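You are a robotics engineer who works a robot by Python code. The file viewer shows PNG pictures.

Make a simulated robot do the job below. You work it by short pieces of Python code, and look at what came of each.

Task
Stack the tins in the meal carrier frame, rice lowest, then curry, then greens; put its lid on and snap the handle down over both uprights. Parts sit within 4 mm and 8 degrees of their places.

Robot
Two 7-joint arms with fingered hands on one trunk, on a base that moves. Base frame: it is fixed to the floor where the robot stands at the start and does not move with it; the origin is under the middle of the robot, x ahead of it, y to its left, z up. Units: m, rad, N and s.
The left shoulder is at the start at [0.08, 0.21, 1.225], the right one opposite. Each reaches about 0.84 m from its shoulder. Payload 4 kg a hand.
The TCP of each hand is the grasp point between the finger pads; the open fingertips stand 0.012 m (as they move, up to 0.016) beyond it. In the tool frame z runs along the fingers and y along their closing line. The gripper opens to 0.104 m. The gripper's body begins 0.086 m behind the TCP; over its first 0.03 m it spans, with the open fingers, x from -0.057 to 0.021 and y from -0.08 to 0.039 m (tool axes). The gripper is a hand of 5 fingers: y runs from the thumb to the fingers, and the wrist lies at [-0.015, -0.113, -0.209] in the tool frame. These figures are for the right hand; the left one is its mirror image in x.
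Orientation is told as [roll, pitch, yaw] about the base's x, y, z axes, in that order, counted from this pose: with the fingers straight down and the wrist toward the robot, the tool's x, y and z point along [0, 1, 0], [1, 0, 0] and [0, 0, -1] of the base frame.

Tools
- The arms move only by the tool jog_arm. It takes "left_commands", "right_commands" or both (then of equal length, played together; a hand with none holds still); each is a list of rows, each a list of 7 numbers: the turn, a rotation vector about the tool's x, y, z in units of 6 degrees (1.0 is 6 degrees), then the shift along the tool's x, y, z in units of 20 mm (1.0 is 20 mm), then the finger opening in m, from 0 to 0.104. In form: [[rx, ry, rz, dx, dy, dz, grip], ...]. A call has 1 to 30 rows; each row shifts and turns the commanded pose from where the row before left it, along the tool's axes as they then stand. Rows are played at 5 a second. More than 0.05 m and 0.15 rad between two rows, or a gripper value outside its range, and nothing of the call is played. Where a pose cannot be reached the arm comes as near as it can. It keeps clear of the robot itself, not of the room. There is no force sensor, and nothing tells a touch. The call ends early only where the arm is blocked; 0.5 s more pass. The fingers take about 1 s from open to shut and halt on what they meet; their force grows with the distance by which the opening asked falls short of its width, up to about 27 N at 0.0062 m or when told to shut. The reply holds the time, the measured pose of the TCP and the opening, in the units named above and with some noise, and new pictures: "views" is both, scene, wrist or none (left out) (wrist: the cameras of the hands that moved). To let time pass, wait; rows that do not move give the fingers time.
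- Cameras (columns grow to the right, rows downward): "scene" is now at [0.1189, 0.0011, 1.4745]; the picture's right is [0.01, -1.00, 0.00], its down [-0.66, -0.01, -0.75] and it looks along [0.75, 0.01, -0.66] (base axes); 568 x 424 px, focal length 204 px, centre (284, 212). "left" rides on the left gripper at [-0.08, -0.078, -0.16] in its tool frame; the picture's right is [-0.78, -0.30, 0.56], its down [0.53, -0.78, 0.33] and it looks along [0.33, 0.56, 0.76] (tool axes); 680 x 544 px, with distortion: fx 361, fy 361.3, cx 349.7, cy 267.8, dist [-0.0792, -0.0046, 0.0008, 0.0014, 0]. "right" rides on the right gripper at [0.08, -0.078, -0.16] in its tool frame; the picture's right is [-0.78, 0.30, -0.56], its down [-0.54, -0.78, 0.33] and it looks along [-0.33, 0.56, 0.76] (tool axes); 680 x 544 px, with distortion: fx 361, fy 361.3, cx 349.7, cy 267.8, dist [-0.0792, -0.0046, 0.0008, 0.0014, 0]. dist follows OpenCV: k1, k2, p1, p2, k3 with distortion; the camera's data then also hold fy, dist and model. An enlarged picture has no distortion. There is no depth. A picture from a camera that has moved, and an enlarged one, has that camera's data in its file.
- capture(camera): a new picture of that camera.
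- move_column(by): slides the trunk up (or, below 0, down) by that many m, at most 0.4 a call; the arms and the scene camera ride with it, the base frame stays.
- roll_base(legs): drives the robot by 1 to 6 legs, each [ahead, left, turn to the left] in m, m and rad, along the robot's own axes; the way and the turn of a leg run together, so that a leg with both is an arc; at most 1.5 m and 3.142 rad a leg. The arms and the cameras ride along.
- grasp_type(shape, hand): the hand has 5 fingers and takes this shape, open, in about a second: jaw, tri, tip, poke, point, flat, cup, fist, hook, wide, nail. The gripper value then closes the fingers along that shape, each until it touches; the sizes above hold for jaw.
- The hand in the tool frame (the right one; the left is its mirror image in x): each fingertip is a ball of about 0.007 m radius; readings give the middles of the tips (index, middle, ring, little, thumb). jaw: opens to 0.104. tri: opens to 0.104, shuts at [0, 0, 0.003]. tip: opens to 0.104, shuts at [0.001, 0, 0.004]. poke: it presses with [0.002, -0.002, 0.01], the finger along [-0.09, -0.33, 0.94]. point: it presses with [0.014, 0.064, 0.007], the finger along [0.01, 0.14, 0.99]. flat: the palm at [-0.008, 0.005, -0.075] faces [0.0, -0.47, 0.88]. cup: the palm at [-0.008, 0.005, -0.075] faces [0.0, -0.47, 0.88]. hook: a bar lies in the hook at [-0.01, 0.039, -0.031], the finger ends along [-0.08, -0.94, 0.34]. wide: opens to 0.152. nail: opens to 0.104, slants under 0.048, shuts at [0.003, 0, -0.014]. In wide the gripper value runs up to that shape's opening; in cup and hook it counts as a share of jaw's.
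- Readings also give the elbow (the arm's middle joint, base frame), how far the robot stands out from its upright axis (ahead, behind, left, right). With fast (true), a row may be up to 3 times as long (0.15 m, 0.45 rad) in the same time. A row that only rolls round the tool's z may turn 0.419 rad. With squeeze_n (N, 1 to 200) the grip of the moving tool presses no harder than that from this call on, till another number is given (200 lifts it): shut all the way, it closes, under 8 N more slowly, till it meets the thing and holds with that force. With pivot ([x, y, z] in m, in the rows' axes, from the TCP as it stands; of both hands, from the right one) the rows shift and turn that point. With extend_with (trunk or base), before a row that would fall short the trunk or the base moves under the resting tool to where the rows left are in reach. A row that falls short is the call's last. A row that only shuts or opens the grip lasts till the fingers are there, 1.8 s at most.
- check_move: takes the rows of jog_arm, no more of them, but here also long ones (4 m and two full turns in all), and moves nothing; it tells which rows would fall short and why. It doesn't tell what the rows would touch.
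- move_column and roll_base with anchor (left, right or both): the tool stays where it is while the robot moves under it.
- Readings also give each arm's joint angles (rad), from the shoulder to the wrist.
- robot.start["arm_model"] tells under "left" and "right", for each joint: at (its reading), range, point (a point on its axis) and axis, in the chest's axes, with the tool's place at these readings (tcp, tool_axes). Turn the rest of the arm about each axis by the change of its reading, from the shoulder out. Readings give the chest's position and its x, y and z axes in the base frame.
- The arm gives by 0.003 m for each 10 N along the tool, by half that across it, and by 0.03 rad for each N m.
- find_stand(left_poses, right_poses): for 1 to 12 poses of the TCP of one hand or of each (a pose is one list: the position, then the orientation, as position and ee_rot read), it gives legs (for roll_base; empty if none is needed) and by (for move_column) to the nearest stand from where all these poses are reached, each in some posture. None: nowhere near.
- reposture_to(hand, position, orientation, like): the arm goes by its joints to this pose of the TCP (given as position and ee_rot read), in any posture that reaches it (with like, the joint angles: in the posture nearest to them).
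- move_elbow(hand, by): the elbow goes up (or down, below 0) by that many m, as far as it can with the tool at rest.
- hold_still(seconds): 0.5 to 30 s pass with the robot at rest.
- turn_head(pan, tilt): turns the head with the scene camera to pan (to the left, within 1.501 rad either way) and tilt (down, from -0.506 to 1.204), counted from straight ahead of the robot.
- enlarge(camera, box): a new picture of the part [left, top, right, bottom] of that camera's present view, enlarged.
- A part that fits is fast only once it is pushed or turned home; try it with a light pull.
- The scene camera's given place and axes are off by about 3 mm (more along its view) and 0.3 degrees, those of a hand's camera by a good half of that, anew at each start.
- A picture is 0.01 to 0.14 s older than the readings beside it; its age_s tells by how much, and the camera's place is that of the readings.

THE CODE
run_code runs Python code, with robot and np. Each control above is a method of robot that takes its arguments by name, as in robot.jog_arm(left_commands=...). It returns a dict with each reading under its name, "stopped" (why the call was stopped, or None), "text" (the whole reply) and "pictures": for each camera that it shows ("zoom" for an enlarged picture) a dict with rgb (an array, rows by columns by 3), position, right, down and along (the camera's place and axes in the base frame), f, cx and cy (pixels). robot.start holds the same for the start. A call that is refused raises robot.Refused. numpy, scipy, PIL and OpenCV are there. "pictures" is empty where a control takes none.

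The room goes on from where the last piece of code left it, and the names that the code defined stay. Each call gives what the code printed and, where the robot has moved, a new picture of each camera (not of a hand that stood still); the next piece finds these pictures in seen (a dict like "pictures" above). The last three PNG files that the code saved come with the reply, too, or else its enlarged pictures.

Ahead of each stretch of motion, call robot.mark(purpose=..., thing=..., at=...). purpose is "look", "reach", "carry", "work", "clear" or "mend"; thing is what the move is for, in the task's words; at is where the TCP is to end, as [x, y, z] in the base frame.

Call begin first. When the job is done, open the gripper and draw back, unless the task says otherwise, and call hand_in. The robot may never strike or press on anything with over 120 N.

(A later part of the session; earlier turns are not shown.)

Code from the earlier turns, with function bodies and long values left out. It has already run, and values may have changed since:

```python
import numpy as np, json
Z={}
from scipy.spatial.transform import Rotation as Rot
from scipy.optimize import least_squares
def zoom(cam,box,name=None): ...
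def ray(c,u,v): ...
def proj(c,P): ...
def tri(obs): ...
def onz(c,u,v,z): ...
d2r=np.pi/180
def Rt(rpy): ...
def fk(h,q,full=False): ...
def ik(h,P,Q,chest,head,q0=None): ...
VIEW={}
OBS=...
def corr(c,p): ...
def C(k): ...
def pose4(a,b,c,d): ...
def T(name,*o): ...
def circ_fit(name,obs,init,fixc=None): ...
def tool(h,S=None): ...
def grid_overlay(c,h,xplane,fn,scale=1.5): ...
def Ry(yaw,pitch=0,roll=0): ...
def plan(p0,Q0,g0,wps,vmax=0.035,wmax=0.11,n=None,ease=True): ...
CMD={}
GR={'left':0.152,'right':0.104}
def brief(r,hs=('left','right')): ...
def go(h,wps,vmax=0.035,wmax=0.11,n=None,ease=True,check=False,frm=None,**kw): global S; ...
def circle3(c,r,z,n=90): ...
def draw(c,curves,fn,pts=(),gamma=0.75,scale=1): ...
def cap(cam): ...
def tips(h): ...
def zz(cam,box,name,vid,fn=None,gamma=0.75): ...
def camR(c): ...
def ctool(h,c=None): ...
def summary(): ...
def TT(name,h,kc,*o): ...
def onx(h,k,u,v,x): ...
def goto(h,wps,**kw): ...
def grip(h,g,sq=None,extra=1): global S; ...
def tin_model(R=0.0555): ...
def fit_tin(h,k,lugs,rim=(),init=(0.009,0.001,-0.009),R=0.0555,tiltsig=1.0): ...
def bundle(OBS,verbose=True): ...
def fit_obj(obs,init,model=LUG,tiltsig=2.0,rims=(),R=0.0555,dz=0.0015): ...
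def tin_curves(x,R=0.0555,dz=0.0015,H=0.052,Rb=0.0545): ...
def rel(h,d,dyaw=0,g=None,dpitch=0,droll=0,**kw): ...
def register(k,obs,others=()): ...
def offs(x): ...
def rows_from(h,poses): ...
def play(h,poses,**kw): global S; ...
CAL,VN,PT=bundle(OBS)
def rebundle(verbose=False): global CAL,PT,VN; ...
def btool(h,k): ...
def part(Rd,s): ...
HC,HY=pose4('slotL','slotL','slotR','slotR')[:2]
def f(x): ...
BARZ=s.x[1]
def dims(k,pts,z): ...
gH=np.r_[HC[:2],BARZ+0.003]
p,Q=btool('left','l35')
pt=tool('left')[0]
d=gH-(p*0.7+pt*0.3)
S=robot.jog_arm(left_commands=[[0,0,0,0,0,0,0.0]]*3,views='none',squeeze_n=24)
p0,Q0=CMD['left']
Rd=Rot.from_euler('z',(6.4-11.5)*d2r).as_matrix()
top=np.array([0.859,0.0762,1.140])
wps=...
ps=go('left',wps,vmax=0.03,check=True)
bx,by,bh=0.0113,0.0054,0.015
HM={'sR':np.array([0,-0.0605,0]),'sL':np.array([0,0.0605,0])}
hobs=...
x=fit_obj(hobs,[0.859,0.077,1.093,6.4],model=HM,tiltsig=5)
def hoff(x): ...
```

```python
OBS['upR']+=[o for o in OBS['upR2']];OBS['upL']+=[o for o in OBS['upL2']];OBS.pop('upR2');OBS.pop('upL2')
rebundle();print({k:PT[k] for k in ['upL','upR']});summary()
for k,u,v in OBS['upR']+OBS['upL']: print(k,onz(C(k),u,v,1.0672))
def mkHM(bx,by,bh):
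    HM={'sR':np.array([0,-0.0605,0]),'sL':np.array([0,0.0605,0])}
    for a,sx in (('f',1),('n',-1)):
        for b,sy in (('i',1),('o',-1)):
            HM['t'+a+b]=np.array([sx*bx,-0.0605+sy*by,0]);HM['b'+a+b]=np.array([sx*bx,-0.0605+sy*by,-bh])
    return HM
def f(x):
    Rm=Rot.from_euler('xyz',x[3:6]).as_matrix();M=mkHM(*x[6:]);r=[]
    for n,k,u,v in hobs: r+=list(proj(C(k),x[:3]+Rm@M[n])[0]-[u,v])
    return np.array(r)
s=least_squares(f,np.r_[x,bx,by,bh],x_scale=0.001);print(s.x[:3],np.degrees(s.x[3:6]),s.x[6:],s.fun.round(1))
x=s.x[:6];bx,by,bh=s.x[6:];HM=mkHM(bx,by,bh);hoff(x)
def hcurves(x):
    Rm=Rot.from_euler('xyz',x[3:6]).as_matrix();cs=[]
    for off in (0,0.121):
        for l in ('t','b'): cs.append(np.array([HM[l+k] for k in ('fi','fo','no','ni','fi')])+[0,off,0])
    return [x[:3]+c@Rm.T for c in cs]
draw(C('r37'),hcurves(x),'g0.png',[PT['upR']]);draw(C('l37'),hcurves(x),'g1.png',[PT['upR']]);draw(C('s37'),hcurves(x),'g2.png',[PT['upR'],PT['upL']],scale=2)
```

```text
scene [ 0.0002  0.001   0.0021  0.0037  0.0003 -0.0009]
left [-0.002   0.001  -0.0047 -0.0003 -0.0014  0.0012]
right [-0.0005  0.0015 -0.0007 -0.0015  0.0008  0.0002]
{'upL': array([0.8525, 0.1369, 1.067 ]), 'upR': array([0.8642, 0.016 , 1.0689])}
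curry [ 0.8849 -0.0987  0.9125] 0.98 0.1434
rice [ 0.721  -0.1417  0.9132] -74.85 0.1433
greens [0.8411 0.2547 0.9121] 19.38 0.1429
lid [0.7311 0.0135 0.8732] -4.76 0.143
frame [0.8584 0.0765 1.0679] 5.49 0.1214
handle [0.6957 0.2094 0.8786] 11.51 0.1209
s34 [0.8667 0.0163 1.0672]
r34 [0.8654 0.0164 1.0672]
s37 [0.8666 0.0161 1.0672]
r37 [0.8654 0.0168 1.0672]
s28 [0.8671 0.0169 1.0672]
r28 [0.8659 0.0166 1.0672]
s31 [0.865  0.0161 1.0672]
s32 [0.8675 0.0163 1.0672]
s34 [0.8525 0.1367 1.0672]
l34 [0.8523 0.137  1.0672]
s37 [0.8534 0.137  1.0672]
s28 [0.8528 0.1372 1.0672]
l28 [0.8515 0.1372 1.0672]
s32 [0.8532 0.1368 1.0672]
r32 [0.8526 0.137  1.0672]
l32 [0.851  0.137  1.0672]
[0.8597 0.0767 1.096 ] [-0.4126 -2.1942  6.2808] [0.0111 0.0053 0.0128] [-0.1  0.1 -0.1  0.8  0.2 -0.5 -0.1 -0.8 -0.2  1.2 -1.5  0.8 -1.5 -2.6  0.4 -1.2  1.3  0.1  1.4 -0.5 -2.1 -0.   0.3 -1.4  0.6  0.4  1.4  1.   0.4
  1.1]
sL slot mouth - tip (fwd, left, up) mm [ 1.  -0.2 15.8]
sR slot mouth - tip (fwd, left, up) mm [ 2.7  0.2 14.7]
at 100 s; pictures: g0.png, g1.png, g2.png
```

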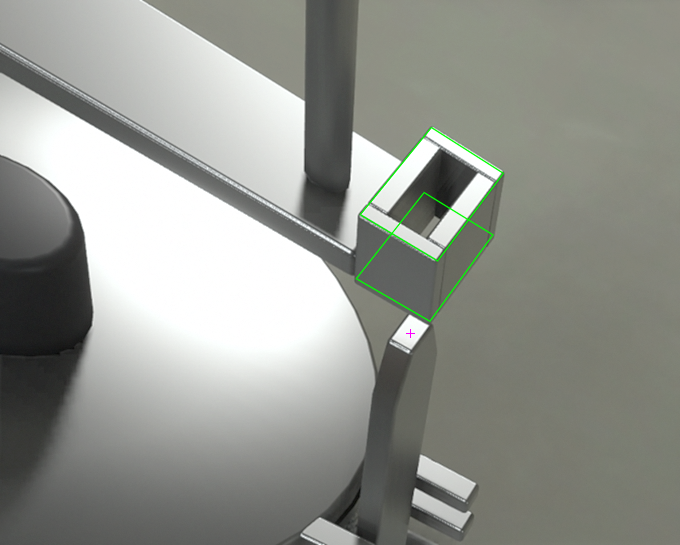

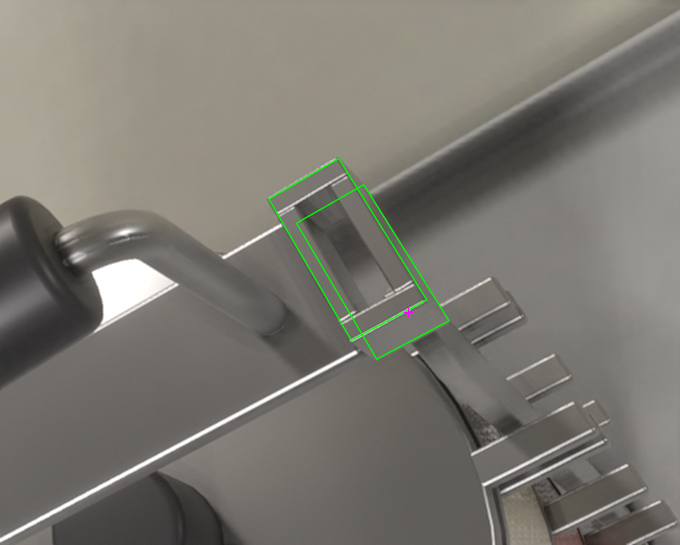

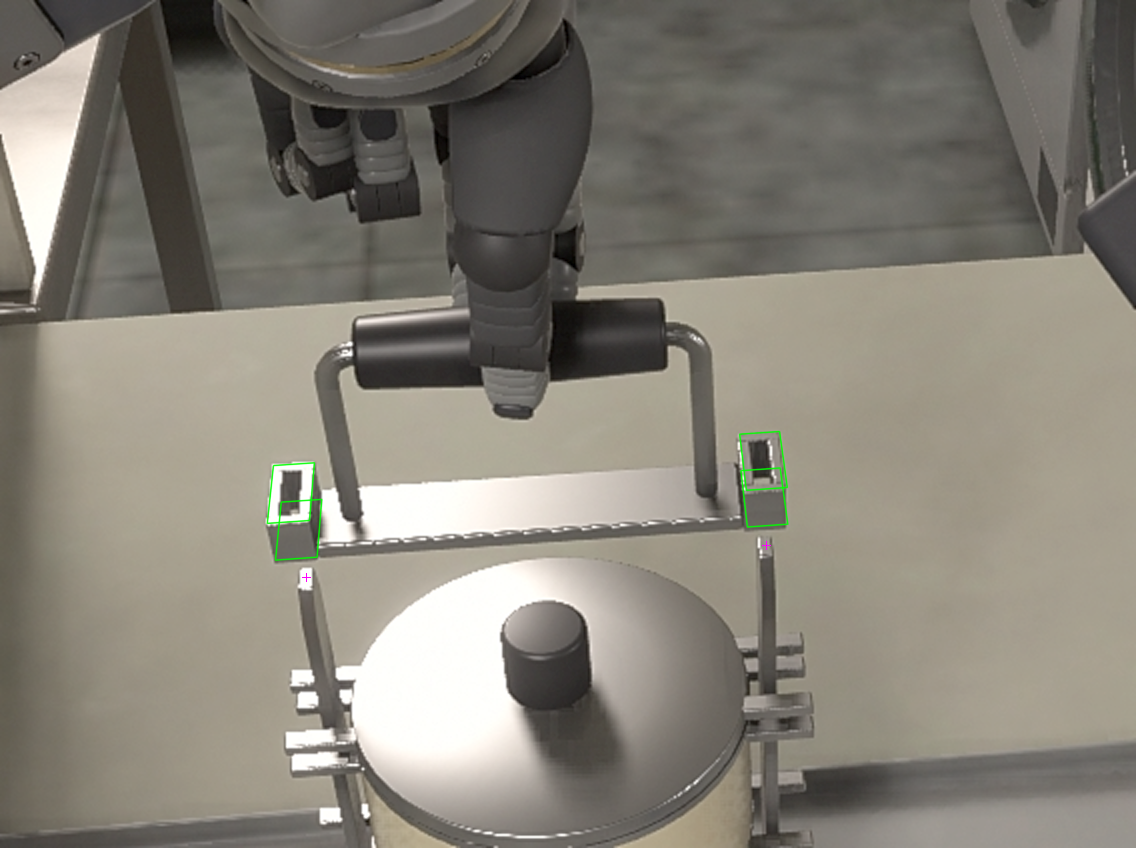

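```python
PT['upR']=np.array([0.866,0.0165,1.0672]);PT['upL']=np.array([0.8524,0.137,1.0672]);hoff(x)
p0,Q0=CMD['left'];piv=p0+[0,0,-0.057]
poses=[]
for s_,dz in [(0.5,-0.004),(0.9,-0.009),(1,-0.013)]:
    Rd=Rot.from_euler('xyz',s_*np.array([0.1,1.8,0.15])*d2r).as_matrix()
    poses.append((piv+Rd@(p0-piv)+[-0.0009*s_,0.0001*s_,dz],Rd@Q0,0))
play('left',poses)
zz('left',[420,240,540,360],'l38',38,'g0.png')
zz('scene',[215,165,310,240],'s38',38,'g1.png')
zz('right',[70,30,200,150],'r38',38,'g2.png')
```

```text
sL slot mouth - tip (fwd, left, up) mm [ 1.2 -0.3 15.5]
sR slot mouth - tip (fwd, left, up) mm [ 0.8 -0.1 16.4]
t 100.9 stopped None
left [0.8597, 0.076, 1.1267] rpy deg [0.34 1.72 6.88] gap 0.0139 q [0.386, 1.676, -1.276, 1.443, 1.066, -1.623, 1.098] elbow [0.6296, 0.3372, 1.2517]
   tips [[-0.0092, 0.0141, 0.004], [0.0079, 0.0146, 0.004], [0.0252, -0.0056, -0.065], [0.0366, -0.006, -0.0702], [-0.0008, -0.0146, 0.0031]]
   err mm [-0.2 -0.2 -0.3] deg [-0.18 -0.24  0.01]
at 101 s; pictures: scene, left, g0.png, g1.png, g2.png
```

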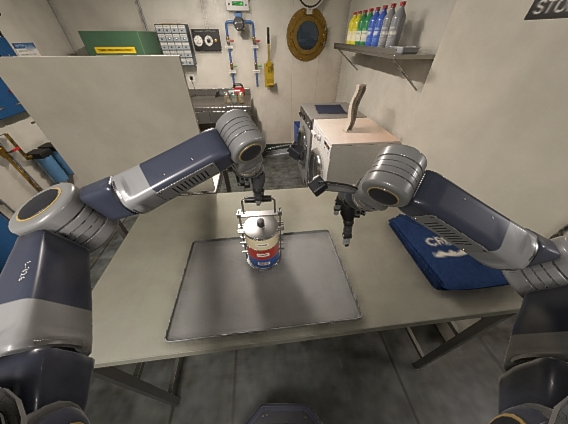

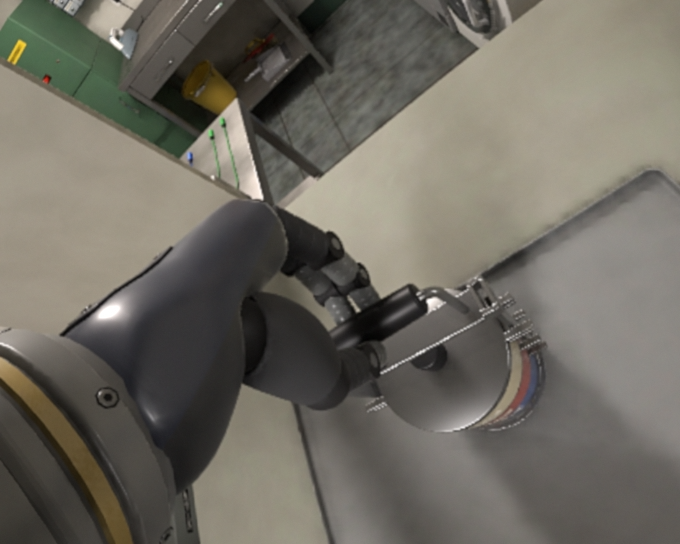

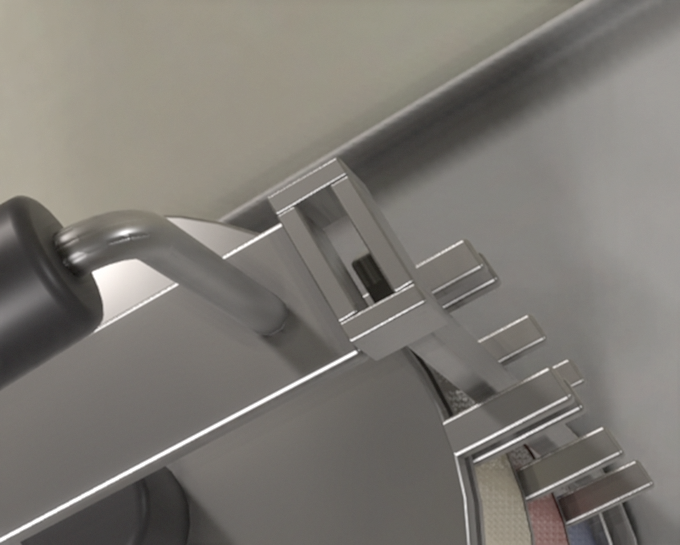

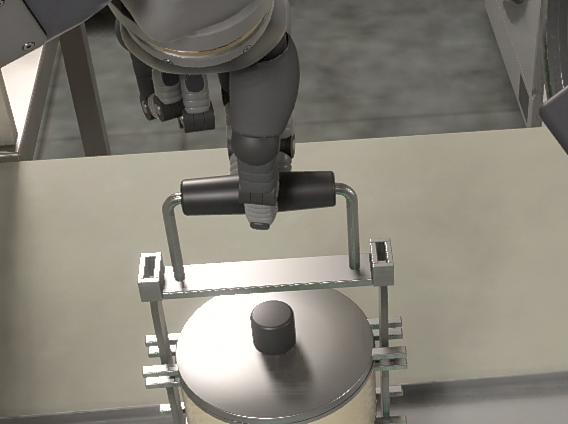

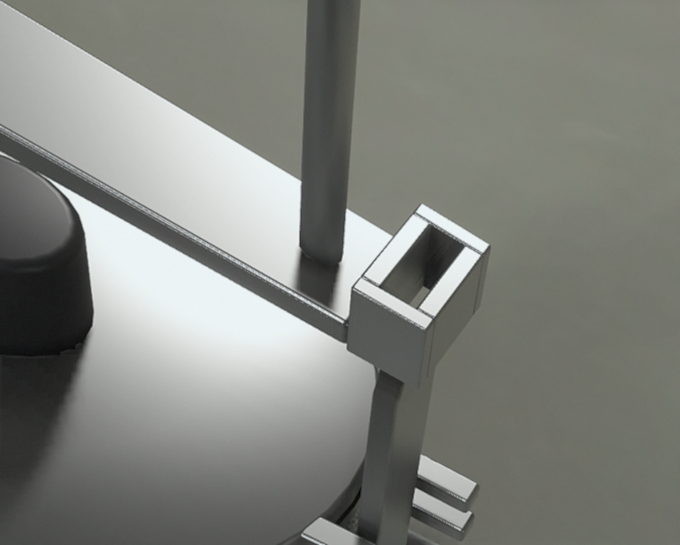

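```python
register('l38',[('D_Rf',473,252),('D_Rn',560,382),('C2_Rf',536,327),('C2_Rn',611,440)])
register('r38',[('D_Rf',473,492)]);register('s38',[('D_Rf',401,319),('D_Rn',405,349),('D_Lf',146,339),('D_Ln',143,370)])
hobs=[('tfi','r38',421,204),('tfo','r38',491,246),('tno','r38',425,330),('tni','r38',351,287),('bni','r38',347,346),('bno','r38',419,388),
('tfi','l38',268,200),('tfo','l38',337,158),('tno','l38',425,300),('tni','l38',353,340),('bni','l38',376,360),('bno','l38',448,320),('sR','s38',381,250),('sL','s38',150,266)]
x=fit_obj(hobs,[0.859,0.077,1.083,6.4],model=HM,tiltsig=5);hoff(x)
def tipc(n):
    Rf=Rot.from_euler('z',6.5*d2r).as_matrix();return PT[n]+np.array([[.004,.0016,0],[.004,-.0016,0],[-.004,-.0016,0],[-.004,.0016,0],[.004,.0016,0]])@Rf.T
Rm=Rot.from_euler('xyz',x[3:6]).as_matrix()
mouth=x[:3]+(np.array([[.0085,.00265,0],[.0085,-.00265,0],[-.0085,-.00265,0],[-.0085,.00265,0],[.0085,.00265,0]])+[0,-0.0605,-bh])@Rm.T
zz('left',[465,275,505,315],'l38b',38)
draw(C('l38b'),[tipc('upR'),mouth],'g0.png')
```

```text
reg l38 [ 0.0008 -0.0007 -0.0007  0.0006  0.0009 -0.0004] [-0.4 -1.1 -0.2  1.5  0.8 -0.6  0.3 -0.2]
reg r38 [-0.0001  0.001   0.0003 -0.0006  0.     -0.0003] [-0.1  0.4]
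reg s38 [ 0.0001 -0.0004  0.0001  0.0005  0.0002  0.0001] [-0.3  0.1  0.3 -0.1  0.1 -0.2  0.  -0.3]
obj [0.8594 0.0768 1.0819] [-0.11 -0.64  6.19] res [-0.2  0.1 -1.8  0.2  1.6 -0.   2.2  0.4  1.1 -0.2 -0.7 -2.8  0.9 -0.2  1.6  1.6  0.9  0.8 -2.2  0.7 -0.6 -1.5 -0.6  0.7  0.6  2.2 -0.9  1.2 -0.
 -0.1]
sL slot mouth - tip (fwd, left, up) mm [ 0.6 -0.2  1.8]
sR slot mouth - tip (fwd, left, up) mm [0.1 0.1 2. ]
at 101 s; pictures: g0.png
```

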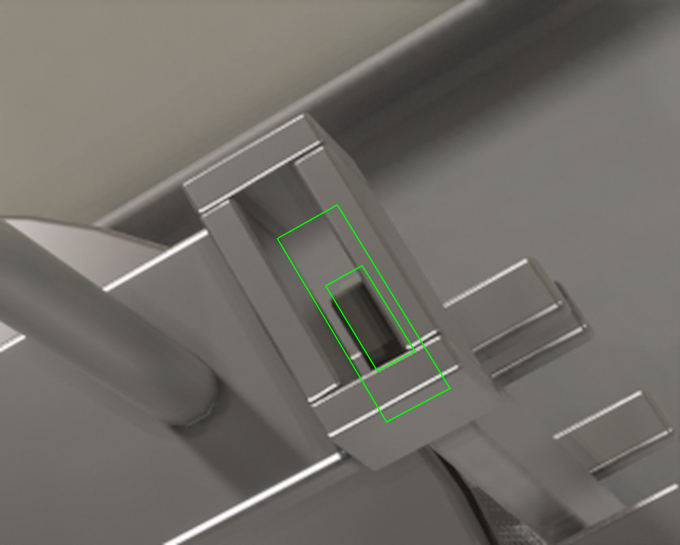

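```python
robot.mark(purpose='work',thing='handle',at=[0.8597,0.076,1.102])
p0,Q0=CMD['left']
play('left',[(p0+[-0.0002,0,-dz],Q0,0) for dz in (0.003,0.007,0.012,0.016,0.019)])
zz('left',[420,240,540,360],'l39',39,'g0.png')
zz('scene',[215,165,310,240],'s39',39,'g1.png')
zz('right',[30,30,200,170],'r39',39,'g2.png')
```

```text
t 102.2 stopped None
left [0.8602, 0.0757, 1.1081] rpy deg [0.4  1.78 6.88] gap 0.0138 q [0.398, 1.649, -1.312, 1.464, 1.051, -1.59, 1.121] elbow [0.6299, 0.3433, 1.2469]
   tips [[-0.0092, 0.0141, 0.004], [0.0079, 0.0146, 0.004], [0.0252, -0.0056, -0.065], [0.0366, -0.006, -0.0702], [-0.0008, -0.0146, 0.0031]]
   err mm [ 0.5 -0.5  0.1] deg [-0.13 -0.17  0.01]
at 102 s; pictures: scene, left, g0.png, g1.png, g2.png
```

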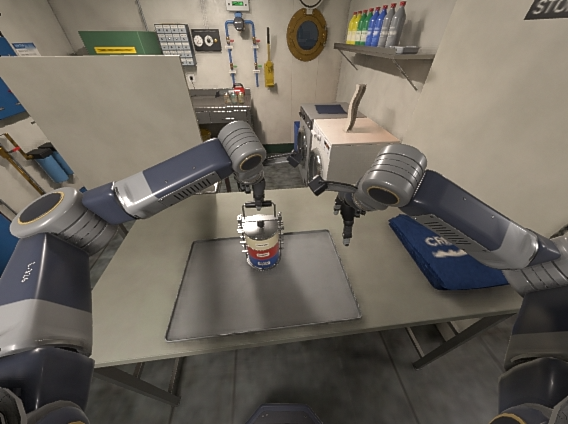

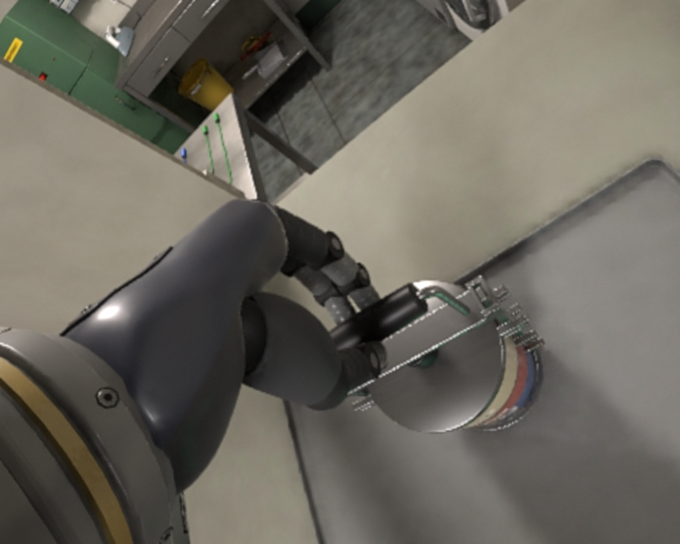

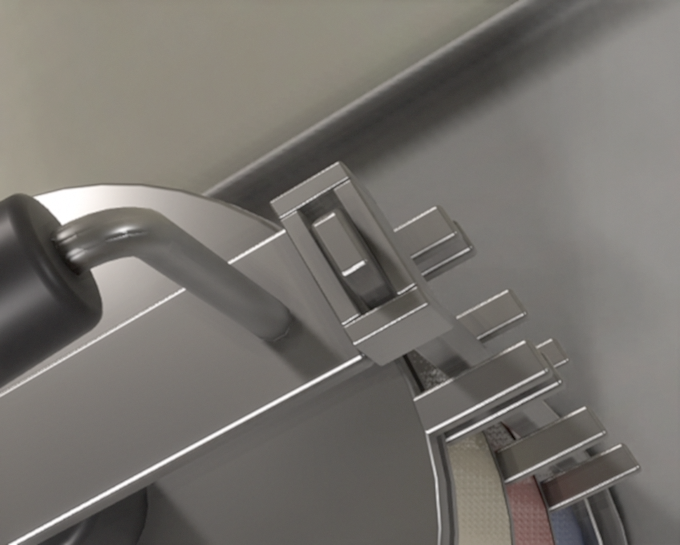

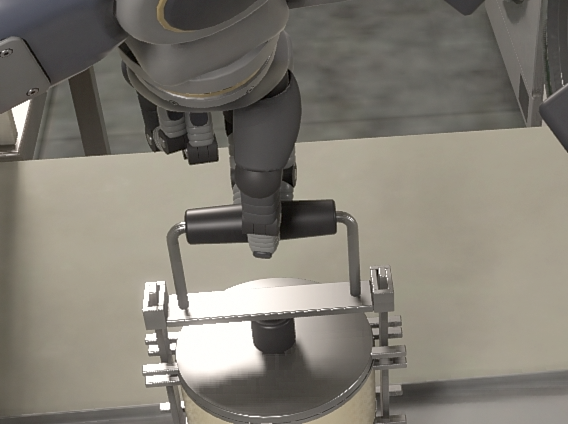

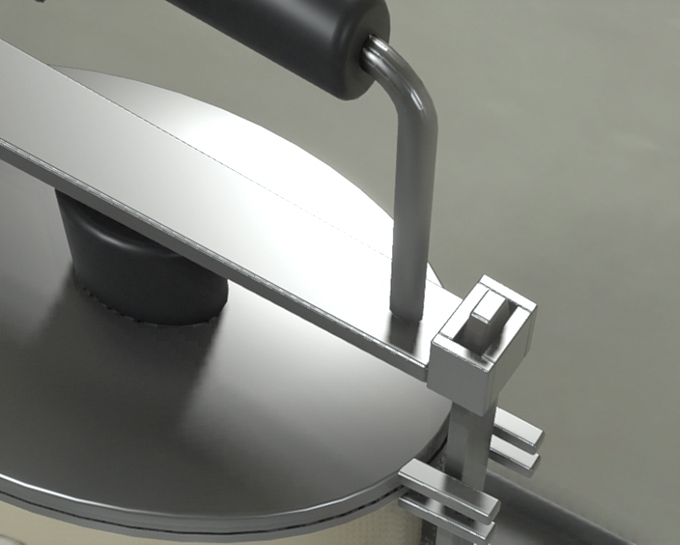

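```python
robot.mark(purpose='work',thing='handle',at=[0.8597,0.076,1.100])
p0,Q0=CMD['left']
play('left',[(p0+[0,0,-dz],Q0,0) for dz in (0.003,0.006,0.009,0.012,0.012)])
zz('left',[420,240,540,360],'l40',40,'g0.png')
zz('scene',[215,165,310,240],'s40',40,'g1.png')
zz('right',[30,30,200,170],'r40',40,'g2.png')
```

```text
t 103.3 stopped None
left [0.859, 0.0751, 1.1037] rpy deg [0.34 1.15 6.88] gap 0.0141 q [0.4, 1.635, -1.319, 1.471, 1.03, -1.578, 1.127] elbow [0.6298, 0.3434, 1.2388]
   tips [[-0.0093, 0.0144, 0.0031], [0.008, 0.0133, 0.0037], [0.0252, -0.0056, -0.065], [0.0366, -0.006, -0.0702], [-0.0008, -0.0146, 0.0031]]
   err mm [-0.7 -1.1  7.7] deg [-0.11 -0.8   0.01]
at 103 s; pictures: scene, left, g0.png, g1.png, g2.png
```

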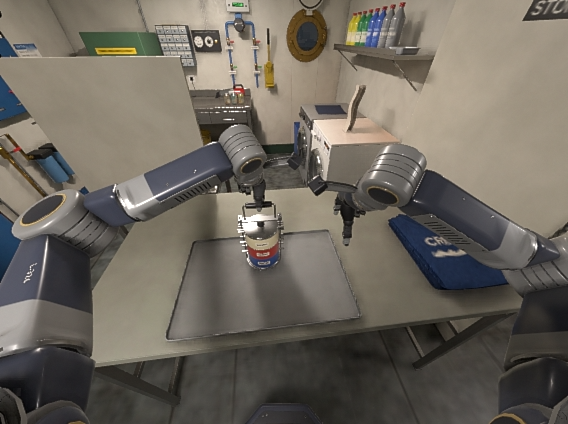

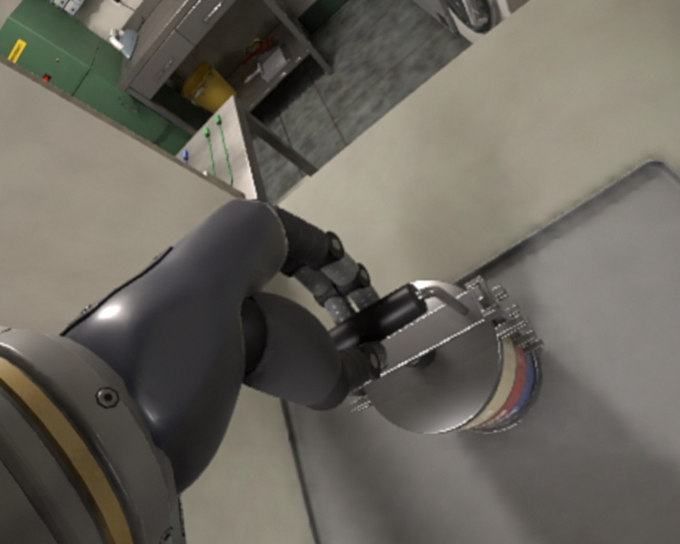

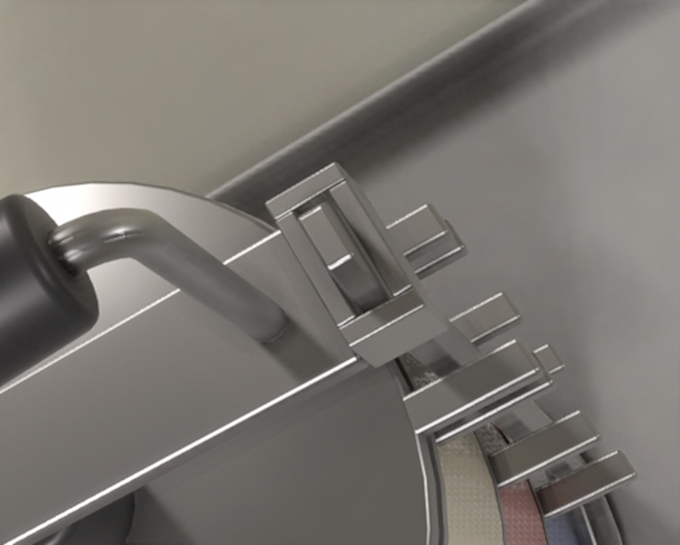

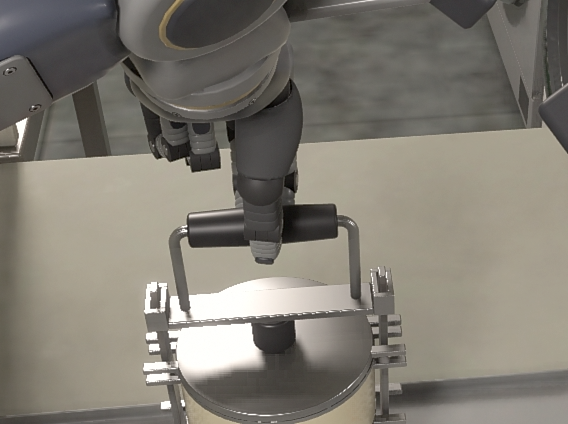

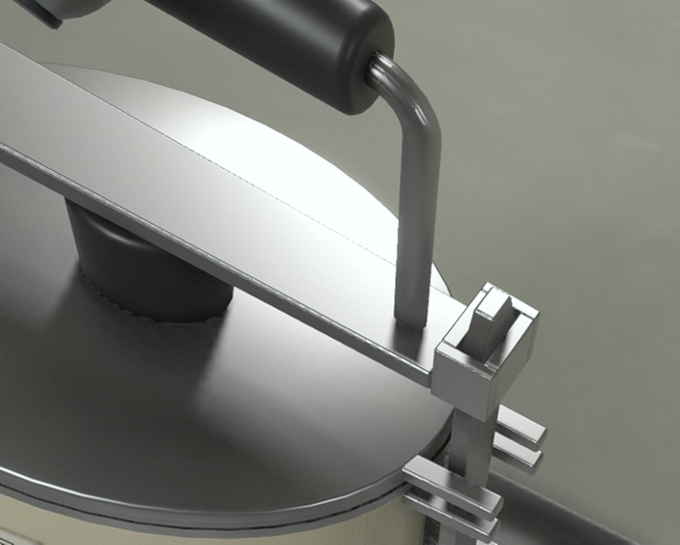

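```python
register('l40',[('D_Rf',436,217),('D_Rn',524,354),('C2_Rf',510,305),('C2_Rn',589,424),('upR',324,234)])
register('r40',[('D_Rf',542,435),('D_Rn',498,506),('upR',493,305)]);register('s40',[('D_Rf',401,317),('D_Rn',405,347),('D_Lf',146,337),('D_Ln',143,367)])
hobs=[('tfi','r40',487,282),('tfo','r40',539,313),('tno','r40',490,377),('tni','r40',435,345),('bni','r40',432,392),('bno','r40',484,422),
('tfi','l40',266,204),('tfo','l40',335,162),('tno','l40',423,305),('tni','l40',351,346),('bni','l40',374,366),('bno','l40',447,326)]
x=fit_obj(hobs,[0.859,0.077,1.06,6.4],model=HM,tiltsig=0.7);hoff(x)
print('knob top',circ_fit('knob',[('r34',[(42,145),(95,111),(183,172),(135,200)]),('l34',[(570,138),(615,168),(660,70)]),('s34',[(254,134),(274,121),(294,134),(274,147)])],[0.858,0.077,1.044,0.0117]))
zz('right',[0,30,130,130],'r40b',40,'g0.png')
zz('scene',[235,200,290,240],'s40b',40,'g1.png')
```

```text
reg l40 [-0.0007 -0.0002 -0.0013 -0.0006  0.0004  0.0006] [ 0.1 -0.1  2.8  2.4  0.3  0.1 -1.1  0.2 -2.1 -2.4]
reg r40 [ 0.0001  0.0003  0.0002 -0.0004 -0.0003  0.0002] [-0.3  0.8 -1.8 -0.3  1.9 -0.3]
reg s40 [ 0.0001 -0.0003  0.0002  0.0004  0.0002 -0.    ] [-0.8  0.1 -0.2 -0.3  0.6 -0.3  0.5  0.3]
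obj [0.8575 0.0762 1.0612] [-0.51  0.38  6.44] res [-0.4 -0.2  0.3 -0.9  1.8  1.6  0.5  3.1 -0.3 -1.7  1.7 -3.2  0.5  0.8  1.2  2.2  0.2 -0.1 -3.1 -0.7  0.5 -0.7 -0.2  1.  -0.7  0.5]
sL slot mouth - tip (fwd, left, up) mm [ -1.9  -0.6 -19.4]
sR slot mouth - tip (fwd, left, up) mm [ -1.9  -0.3 -18.3]
knob [0.8577 0.0768 1.0442 0.0114] rms 0.0004
knob top [0.8577 0.0768 1.0442 0.0114]
at 103 s; pictures: g0.png, g1.png
```

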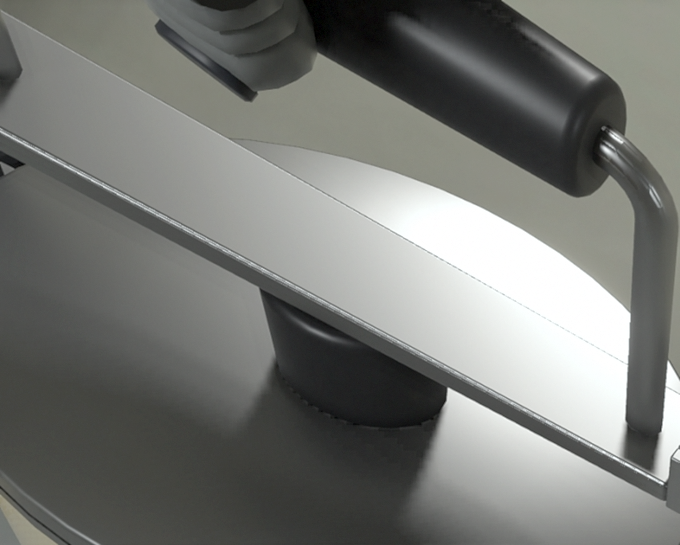

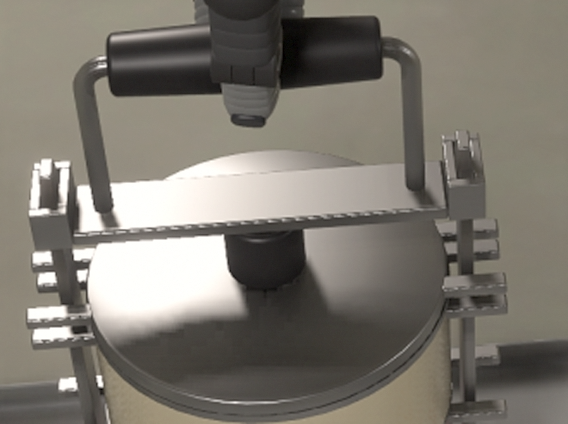

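```python
p0,Q0=CMD['left']
play('left',[(p0+[0.0004*i,0.0001*i,-dz],Q0,0) for i,dz in ((1,0.002),(2,0.004),(3,0.006),(3,0.006))],squeeze_n=200)
zz('left',[420,240,540,360],'l41',41,'g0.png')
zz('scene',[215,165,310,240],'s41',41,'g1.png')
zz('right',[30,30,200,170],'r41',41,'g2.png')
```

```text
t 104.6 stopped None
left [0.8593, 0.077, 1.0866] rpy deg [0.69 1.95 7.05] gap 0.0092 q [0.403, 1.609, -1.34, 1.482, 1.014, -1.567, 1.138] elbow [0.6304, 0.3436, 1.2322]
   tips [[-0.0072, 0.0073, 0.001], [0.0091, 0.0035, 0.0007], [0.0256, -0.0036, -0.0654], [0.0365, -0.0046, -0.07], [-0.0017, -0.0018, -0.0017]]
   err mm [-1.6  0.5 -3.4] deg [0.14 0.03 0.17]
at 105 s; pictures: scene, left, g0.png, g1.png, g2.png
```

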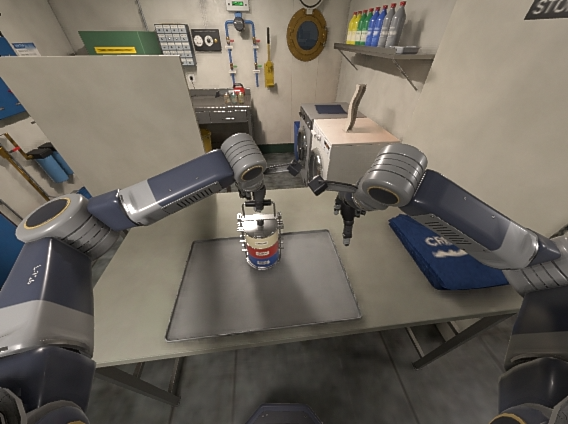

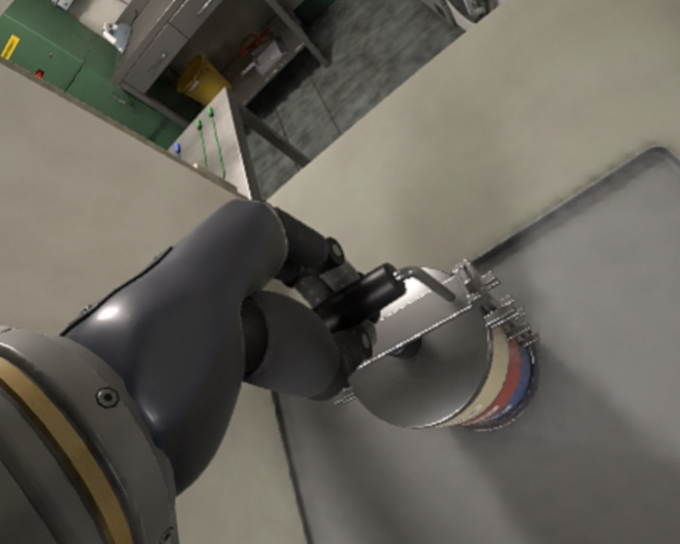

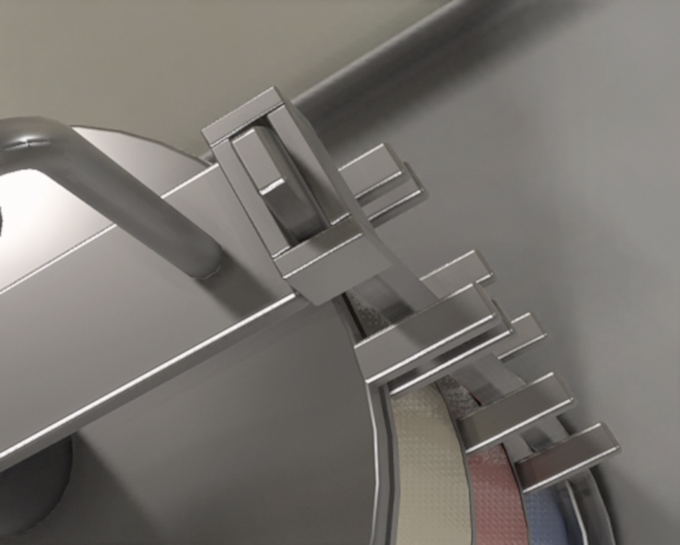

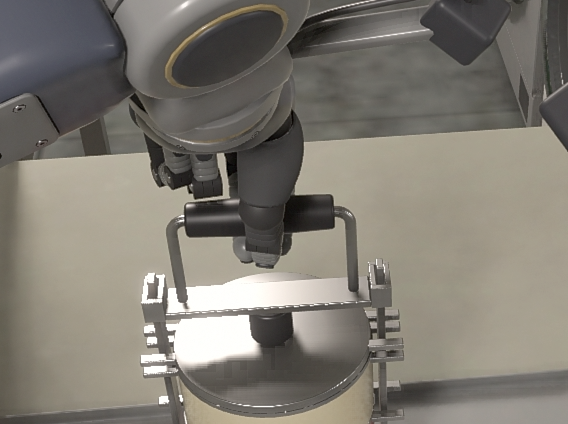

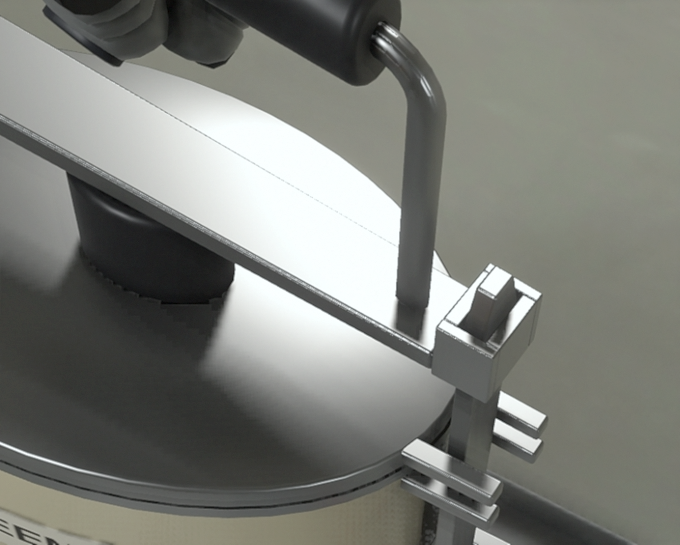

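```python
zz('scene',[215,195,310,275],'s41b',41,'g0.png')
zz('right',[0,90,190,280],'r41b',41,'g1.png')
zz('left',[400,280,570,450],'l41b',41,'g2.png')
for k in ['s41','r41','l41']: VN[VIEW[k]]=VN[(VIEW[k][0],40)]*0.5
T('upR',('r41',496,283),('l41',259,158),('s41',379,264))
T('D_Rf',('r41',545,421),('l41',393,155),('s41',399,313))
T('D_Rn',('r41',497,486),('l41',484,299),('s41',402,341))
print(PT['upR'],PT['D_Rf'],PT['D_Rn'])
```

```text
upR [0.8715 0.0184 1.0673] [0.0003 0.0002 0.0002]
D_Rf [0.8825 0.0081 1.0215] [0.0003 0.0002 0.0004]
D_Rn [0.8577 0.0058 1.0234] [0.0003 0.0002 0.0002]
[0.866  0.0165 1.0672] [0.8772 0.0068 1.0229] [0.8529 0.004  1.0234]
at 105 s; pictures: g0.png, g1.png, g2.png
```

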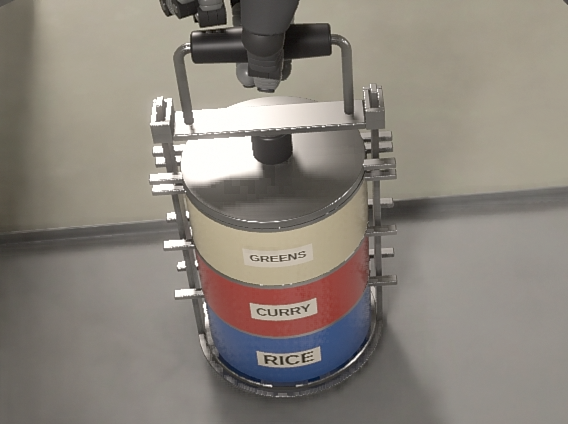

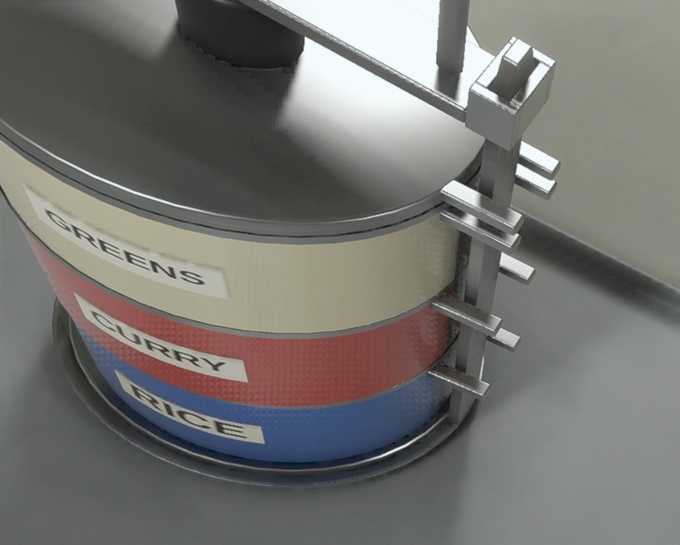

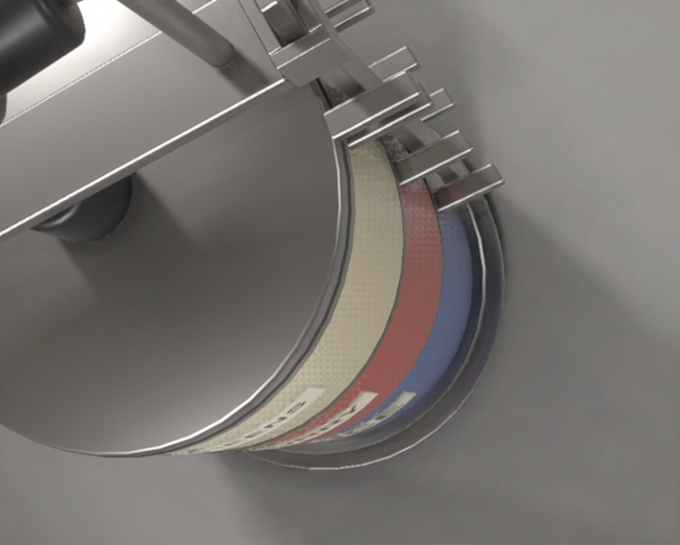

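```python
print([ctool('left',Z[k])[0] for k in ('l38','l39','l40','l41')])
robot.mark(purpose='mend',thing='handle',at=[0.859,0.0765,1.135])
p0,Q0=CMD['left']
play('left',[(p0+[-0.0015,0,-0.001],Q0,0.02),(p0+[-0.002,0,-0.001],Q0,0.045),(p0+[-0.002,0,-0.001],Q0,0.05),(p0+[-0.002,0,-0.001],Q0,0.05)])
zz('left',[420,240,540,360],'l42',42,'g0.png')
zz('scene',[215,195,310,275],'s42',42,'g1.png')
zz('right',[30,30,200,170],'r42',42,'g2.png')
```

```text
[array([0.8594, 0.0782, 1.1268]), array([0.8589, 0.0763, 1.1073]), array([0.8586, 0.076 , 1.1039]), array([0.8592, 0.077 , 1.0871])]
t 106.8 stopped None
left [0.8597, 0.0756, 1.0884] rpy deg [0.4  1.66 6.88] gap 0.0487 q [0.405, 1.609, -1.337, 1.489, 1.014, -1.569, 1.141] elbow [0.6324, 0.3453, 1.2347]
   tips [[-0.0094, 0.032, 0.0044], [0.0089, 0.0315, 0.0042], [0.0248, -0.0068, -0.0553], [0.0367, -0.0082, -0.0619], [-0.0002, -0.0315, 0.0036]]
   err mm [ 0.8 -0.9 -0.6] deg [-0.11 -0.29  0.01]
at 107 s; pictures: scene, left, g0.png, g1.png, g2.png
```

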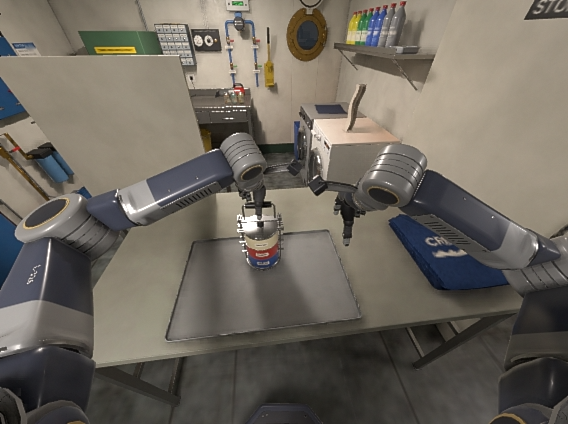

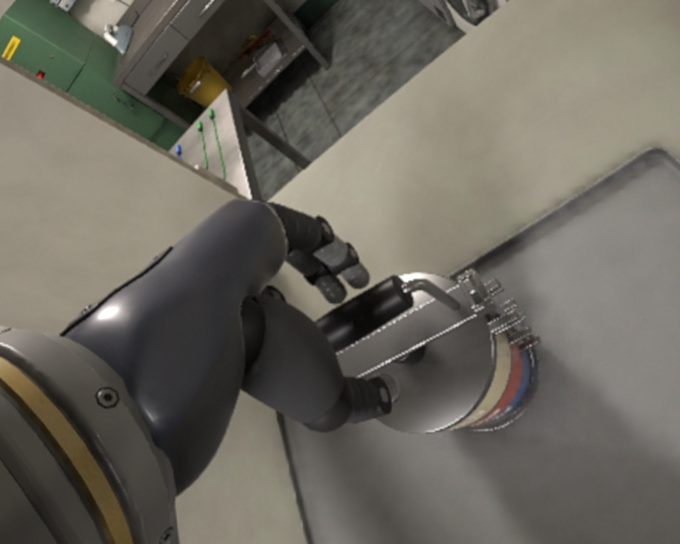

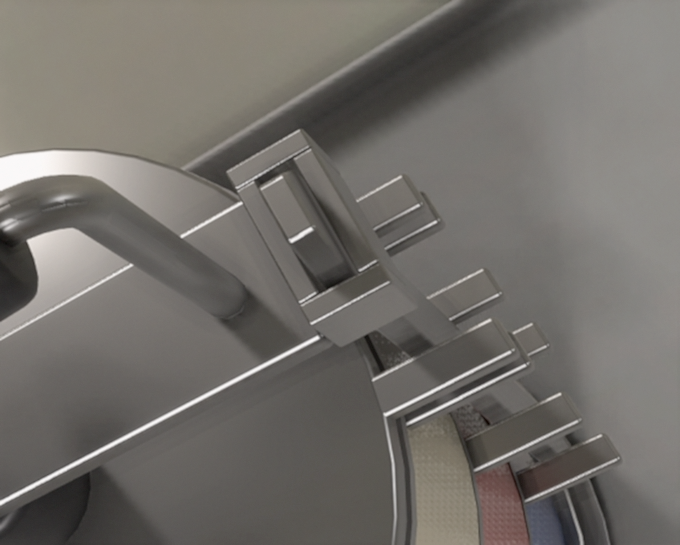

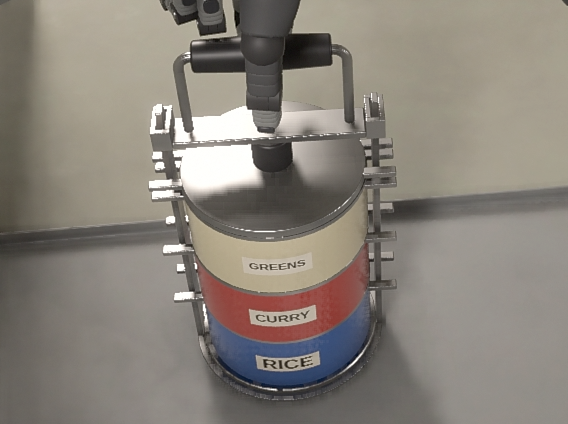

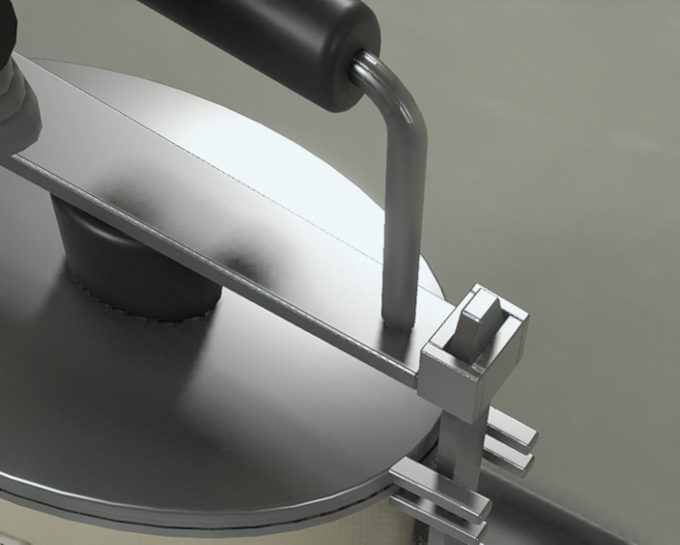

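```python
for c_ in ('scene','right','left'): VN[(c_,42)]=np.zeros(6)
VN[('scene',42)]=VN[('scene',37)]
uR=T('upR',('r42',480,302),('l42',287,205),('s42',375,99))
dRf=T('D_Rf',('r42',533,437),('l42',411,190),('s42',392,143))
dRn=T('D_Rn',('r42',486,505),('l42',501,335),('s42',396,171))
register('l42',[]) if False else None
hobs=[('tfi','r42',476,283),('tfo','r42',528,314),('tno','r42',478,379),('tni','r42',422,347),('bni','r42',418,394),('bno','r42',472,425),
('tfi','l42',227,171),('tfo','l42',302,129),('tno','l42',392,283),('tni','l42',313,325),('bni','l42',339,346),('bno','l42',417,306),('sL','s42',161,113)]
x=fit_obj(hobs,[0.859,0.077,1.06,6.4],model=HM,tiltsig=3)
Rm=Rot.from_euler('xyz',x[3:6]).as_matrix();print('block top - tip',(x[:3]+Rm@HM['sR']-uR)*1000)
bar=x[:3]+Rm@[0,0,BARZ-HC[2]];print('bar',bar,'hand',ctool('left')[0],tool('left')[0],CMD['left'][0])
print(onz(C('s42'),160,108,1.0672))
```

```text
upR [0.8639 0.0168 1.068 ] [0.0012 0.0008 0.0009]
D_Rf [0.8763 0.0073 1.0217] [0.0013 0.0007 0.0009]
D_Rn [0.8525 0.0049 1.0219] [0.0015 0.0006 0.001 ]
obj [0.8561 0.0758 1.065 ] [0.69 0.06 5.42] res [ 1.8 -0.3  3.1  0.7  2.2  2.9  1.1  2.6  0.6 -2.3  1.4 -3.2 -0.9  1.6 -0.   0.6  0.2 -0.1 -3.1  0.5 -0.8  1.6 -0.1  1.5  1.   2.   0.2  0. ]
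block top - tip [-2.1052 -1.2172 -3.7152]
bar [0.8562 0.0753 1.1092] hand [0.858  0.0756 1.0884] [0.8597 0.0756 1.0884] [0.8589 0.0765 1.089 ]
[0.8545 0.1377 1.0672]
at 107 s; pictures: none, as the robot has not moved
```

```python
F0=np.array([0.8592,0.0768,0]);FP={k:PT[k].copy() for k in ['upL','upR','D_Rf','D_Rn','D_Lf','D_Ln','C2_Rf','C2_Rn']}
def joint(fobs,hobs,z0=1.06):
    views=sorted({VIEW[o[1]] for o in fobs+hobs})
    def f(x):
        Rf=Rot.from_euler('z',x[2]).as_matrix();Rm=Rot.from_euler('xyz',x[6:9]).as_matrix();r=[]
        vn={v:x[9+6*i:15+6*i] for i,v in enumerate(views)}
        cam=lambda k:corr(Z[k],CAL[VIEW[k][0]]+vn[VIEW[k]])
        for n,k,u,v in fobs: r+=list(proj(cam(k),F0+Rf@(FP[n]-F0)+[x[0],x[1],0])[0]-[u,v])
        for n,k,u,v in hobs: r+=list(proj(cam(k),x[3:6]+Rm@HM[n])[0]-[u,v])
        for v in views: r+=list(vn[v][:3]/0.0008)+list(vn[v][3:]/0.001)
        return np.r_[r,x[6:8]/(3*d2r)]
    s=least_squares(f,np.r_[0,0,0,0.859,0.077,z0,0,0,6.4*d2r,np.zeros(6*len(views))],x_scale=0.001)
    x=s.x
    for i,v in enumerate(views): VN[v]=x[9+6*i:15+6*i]
    print('frame shift mm',(x[:2]*1000).round(1),'yaw',np.degrees(x[2]).round(2),'handle',x[3:6],np.degrees(x[6:9]).round(2),'rel frame mm',((x[3:5]-F0[:2]-x[:2])*1000).round(1),'gap over knob',round((x[5]-bh-1.0442)*1000,1))
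    print(' res',s.fun[:2*len(fobs+hobs)].round(1));return x
fobs=[('upR','r42',480,302),('upR','l42',287,205),('upR','s42',375,99),('D_Rf','r42',533,437),('D_Rf','l42',411,190),('D_Rf','s42',392,143),('D_Rn','r42',486,505),('D_Rn','l42',501,335),('D_Rn','s42',396,171),('D_Lf','s42',153,155),('D_Ln','s42',149,184),('C2_Rf','l42',493,280),('C2_Rn','l42',571,406)]
xj=joint(fobs,hobs)
bar=xj[3:6]+Rot.from_euler('xyz',xj[6:9]).as_matrix()@[0,0,BARZ-HC[2]];print('bar',bar,'hand',btool('left','l42')[0],CMD['left'][0])
```

```text
frame shift mm [-0.3  0.7] yaw -1.05 handle [0.8572 0.0767 1.0624] [ 1.03 -0.12  5.34] rel frame mm [-1.7 -0.8] gap over knob 5.4
 res [ 2.   1.9 -3.9 -2.5 -0.6 -1.4 -0.8  0.6  0.2 -1.8  0.3 -2.1 -2.1  2.2  2.3  1.6 -0.3 -2.   0.3  1.   0.5  0.9 -0.5  1.6 -0.2  1.   0.3 -0.5  1.1
  0.4  0.4  2.1 -0.1  1.9 -0.7 -3.7 -0.5 -4.7  2.   2.   1.9  2.   0.7 -1.  -1.4 -1.3 -0.3 -0.7 -0.9  0.   0.1  3.1]
bar [0.8572 0.0759 1.1067] hand [0.858  0.0761 1.0889] [0.8589 0.0765 1.089 ]
at 107 s; pictures: none, as the robot has not moved
```

```python
robot.mark(purpose='mend',thing='handle',at=[0.8577,0.0765,1.133])
p0,Q0=CMD['left'];Qp=Ry(5.6,0.25,0.1)
Qh_=part(Qp@Q0.T,0.5)@Q0
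play('left',[(p0+[0,0,0.014],Q0,0.05),([0.858,0.0765,1.124],Qh_,0.045),([0.8577,0.0765,1.134],Qp,0.035),([0.8577,0.0765,1.134],Qp,0.0)])
zz('left',[280,230,540,440],'l43',43,'g0.png')
zz('scene',[215,165,310,240],'s43',43,'g1.png')
```

```text
t 109.5 stopped None
left [0.8574, 0.0768, 1.1327] rpy deg [0.34 0.34 5.44] gap 0.0003 q [0.405, 1.684, -1.269, 1.473, 1.065, -1.609, 1.087] elbow [0.6298, 0.3452, 1.2567]
   tips [[-0.0085, 0.002, 0.004], [0.0089, 0.003, 0.0031], [0.025, -0.0068, -0.0574], [0.0358, -0.0083, -0.0631], [-0.0003, -0.0034, 0.0026]]
   err mm [-0.3  0.3 -1.3] deg [ 0.23  0.12 -0.16]
at 109 s; pictures: scene, left, g0.png, g1.png
```

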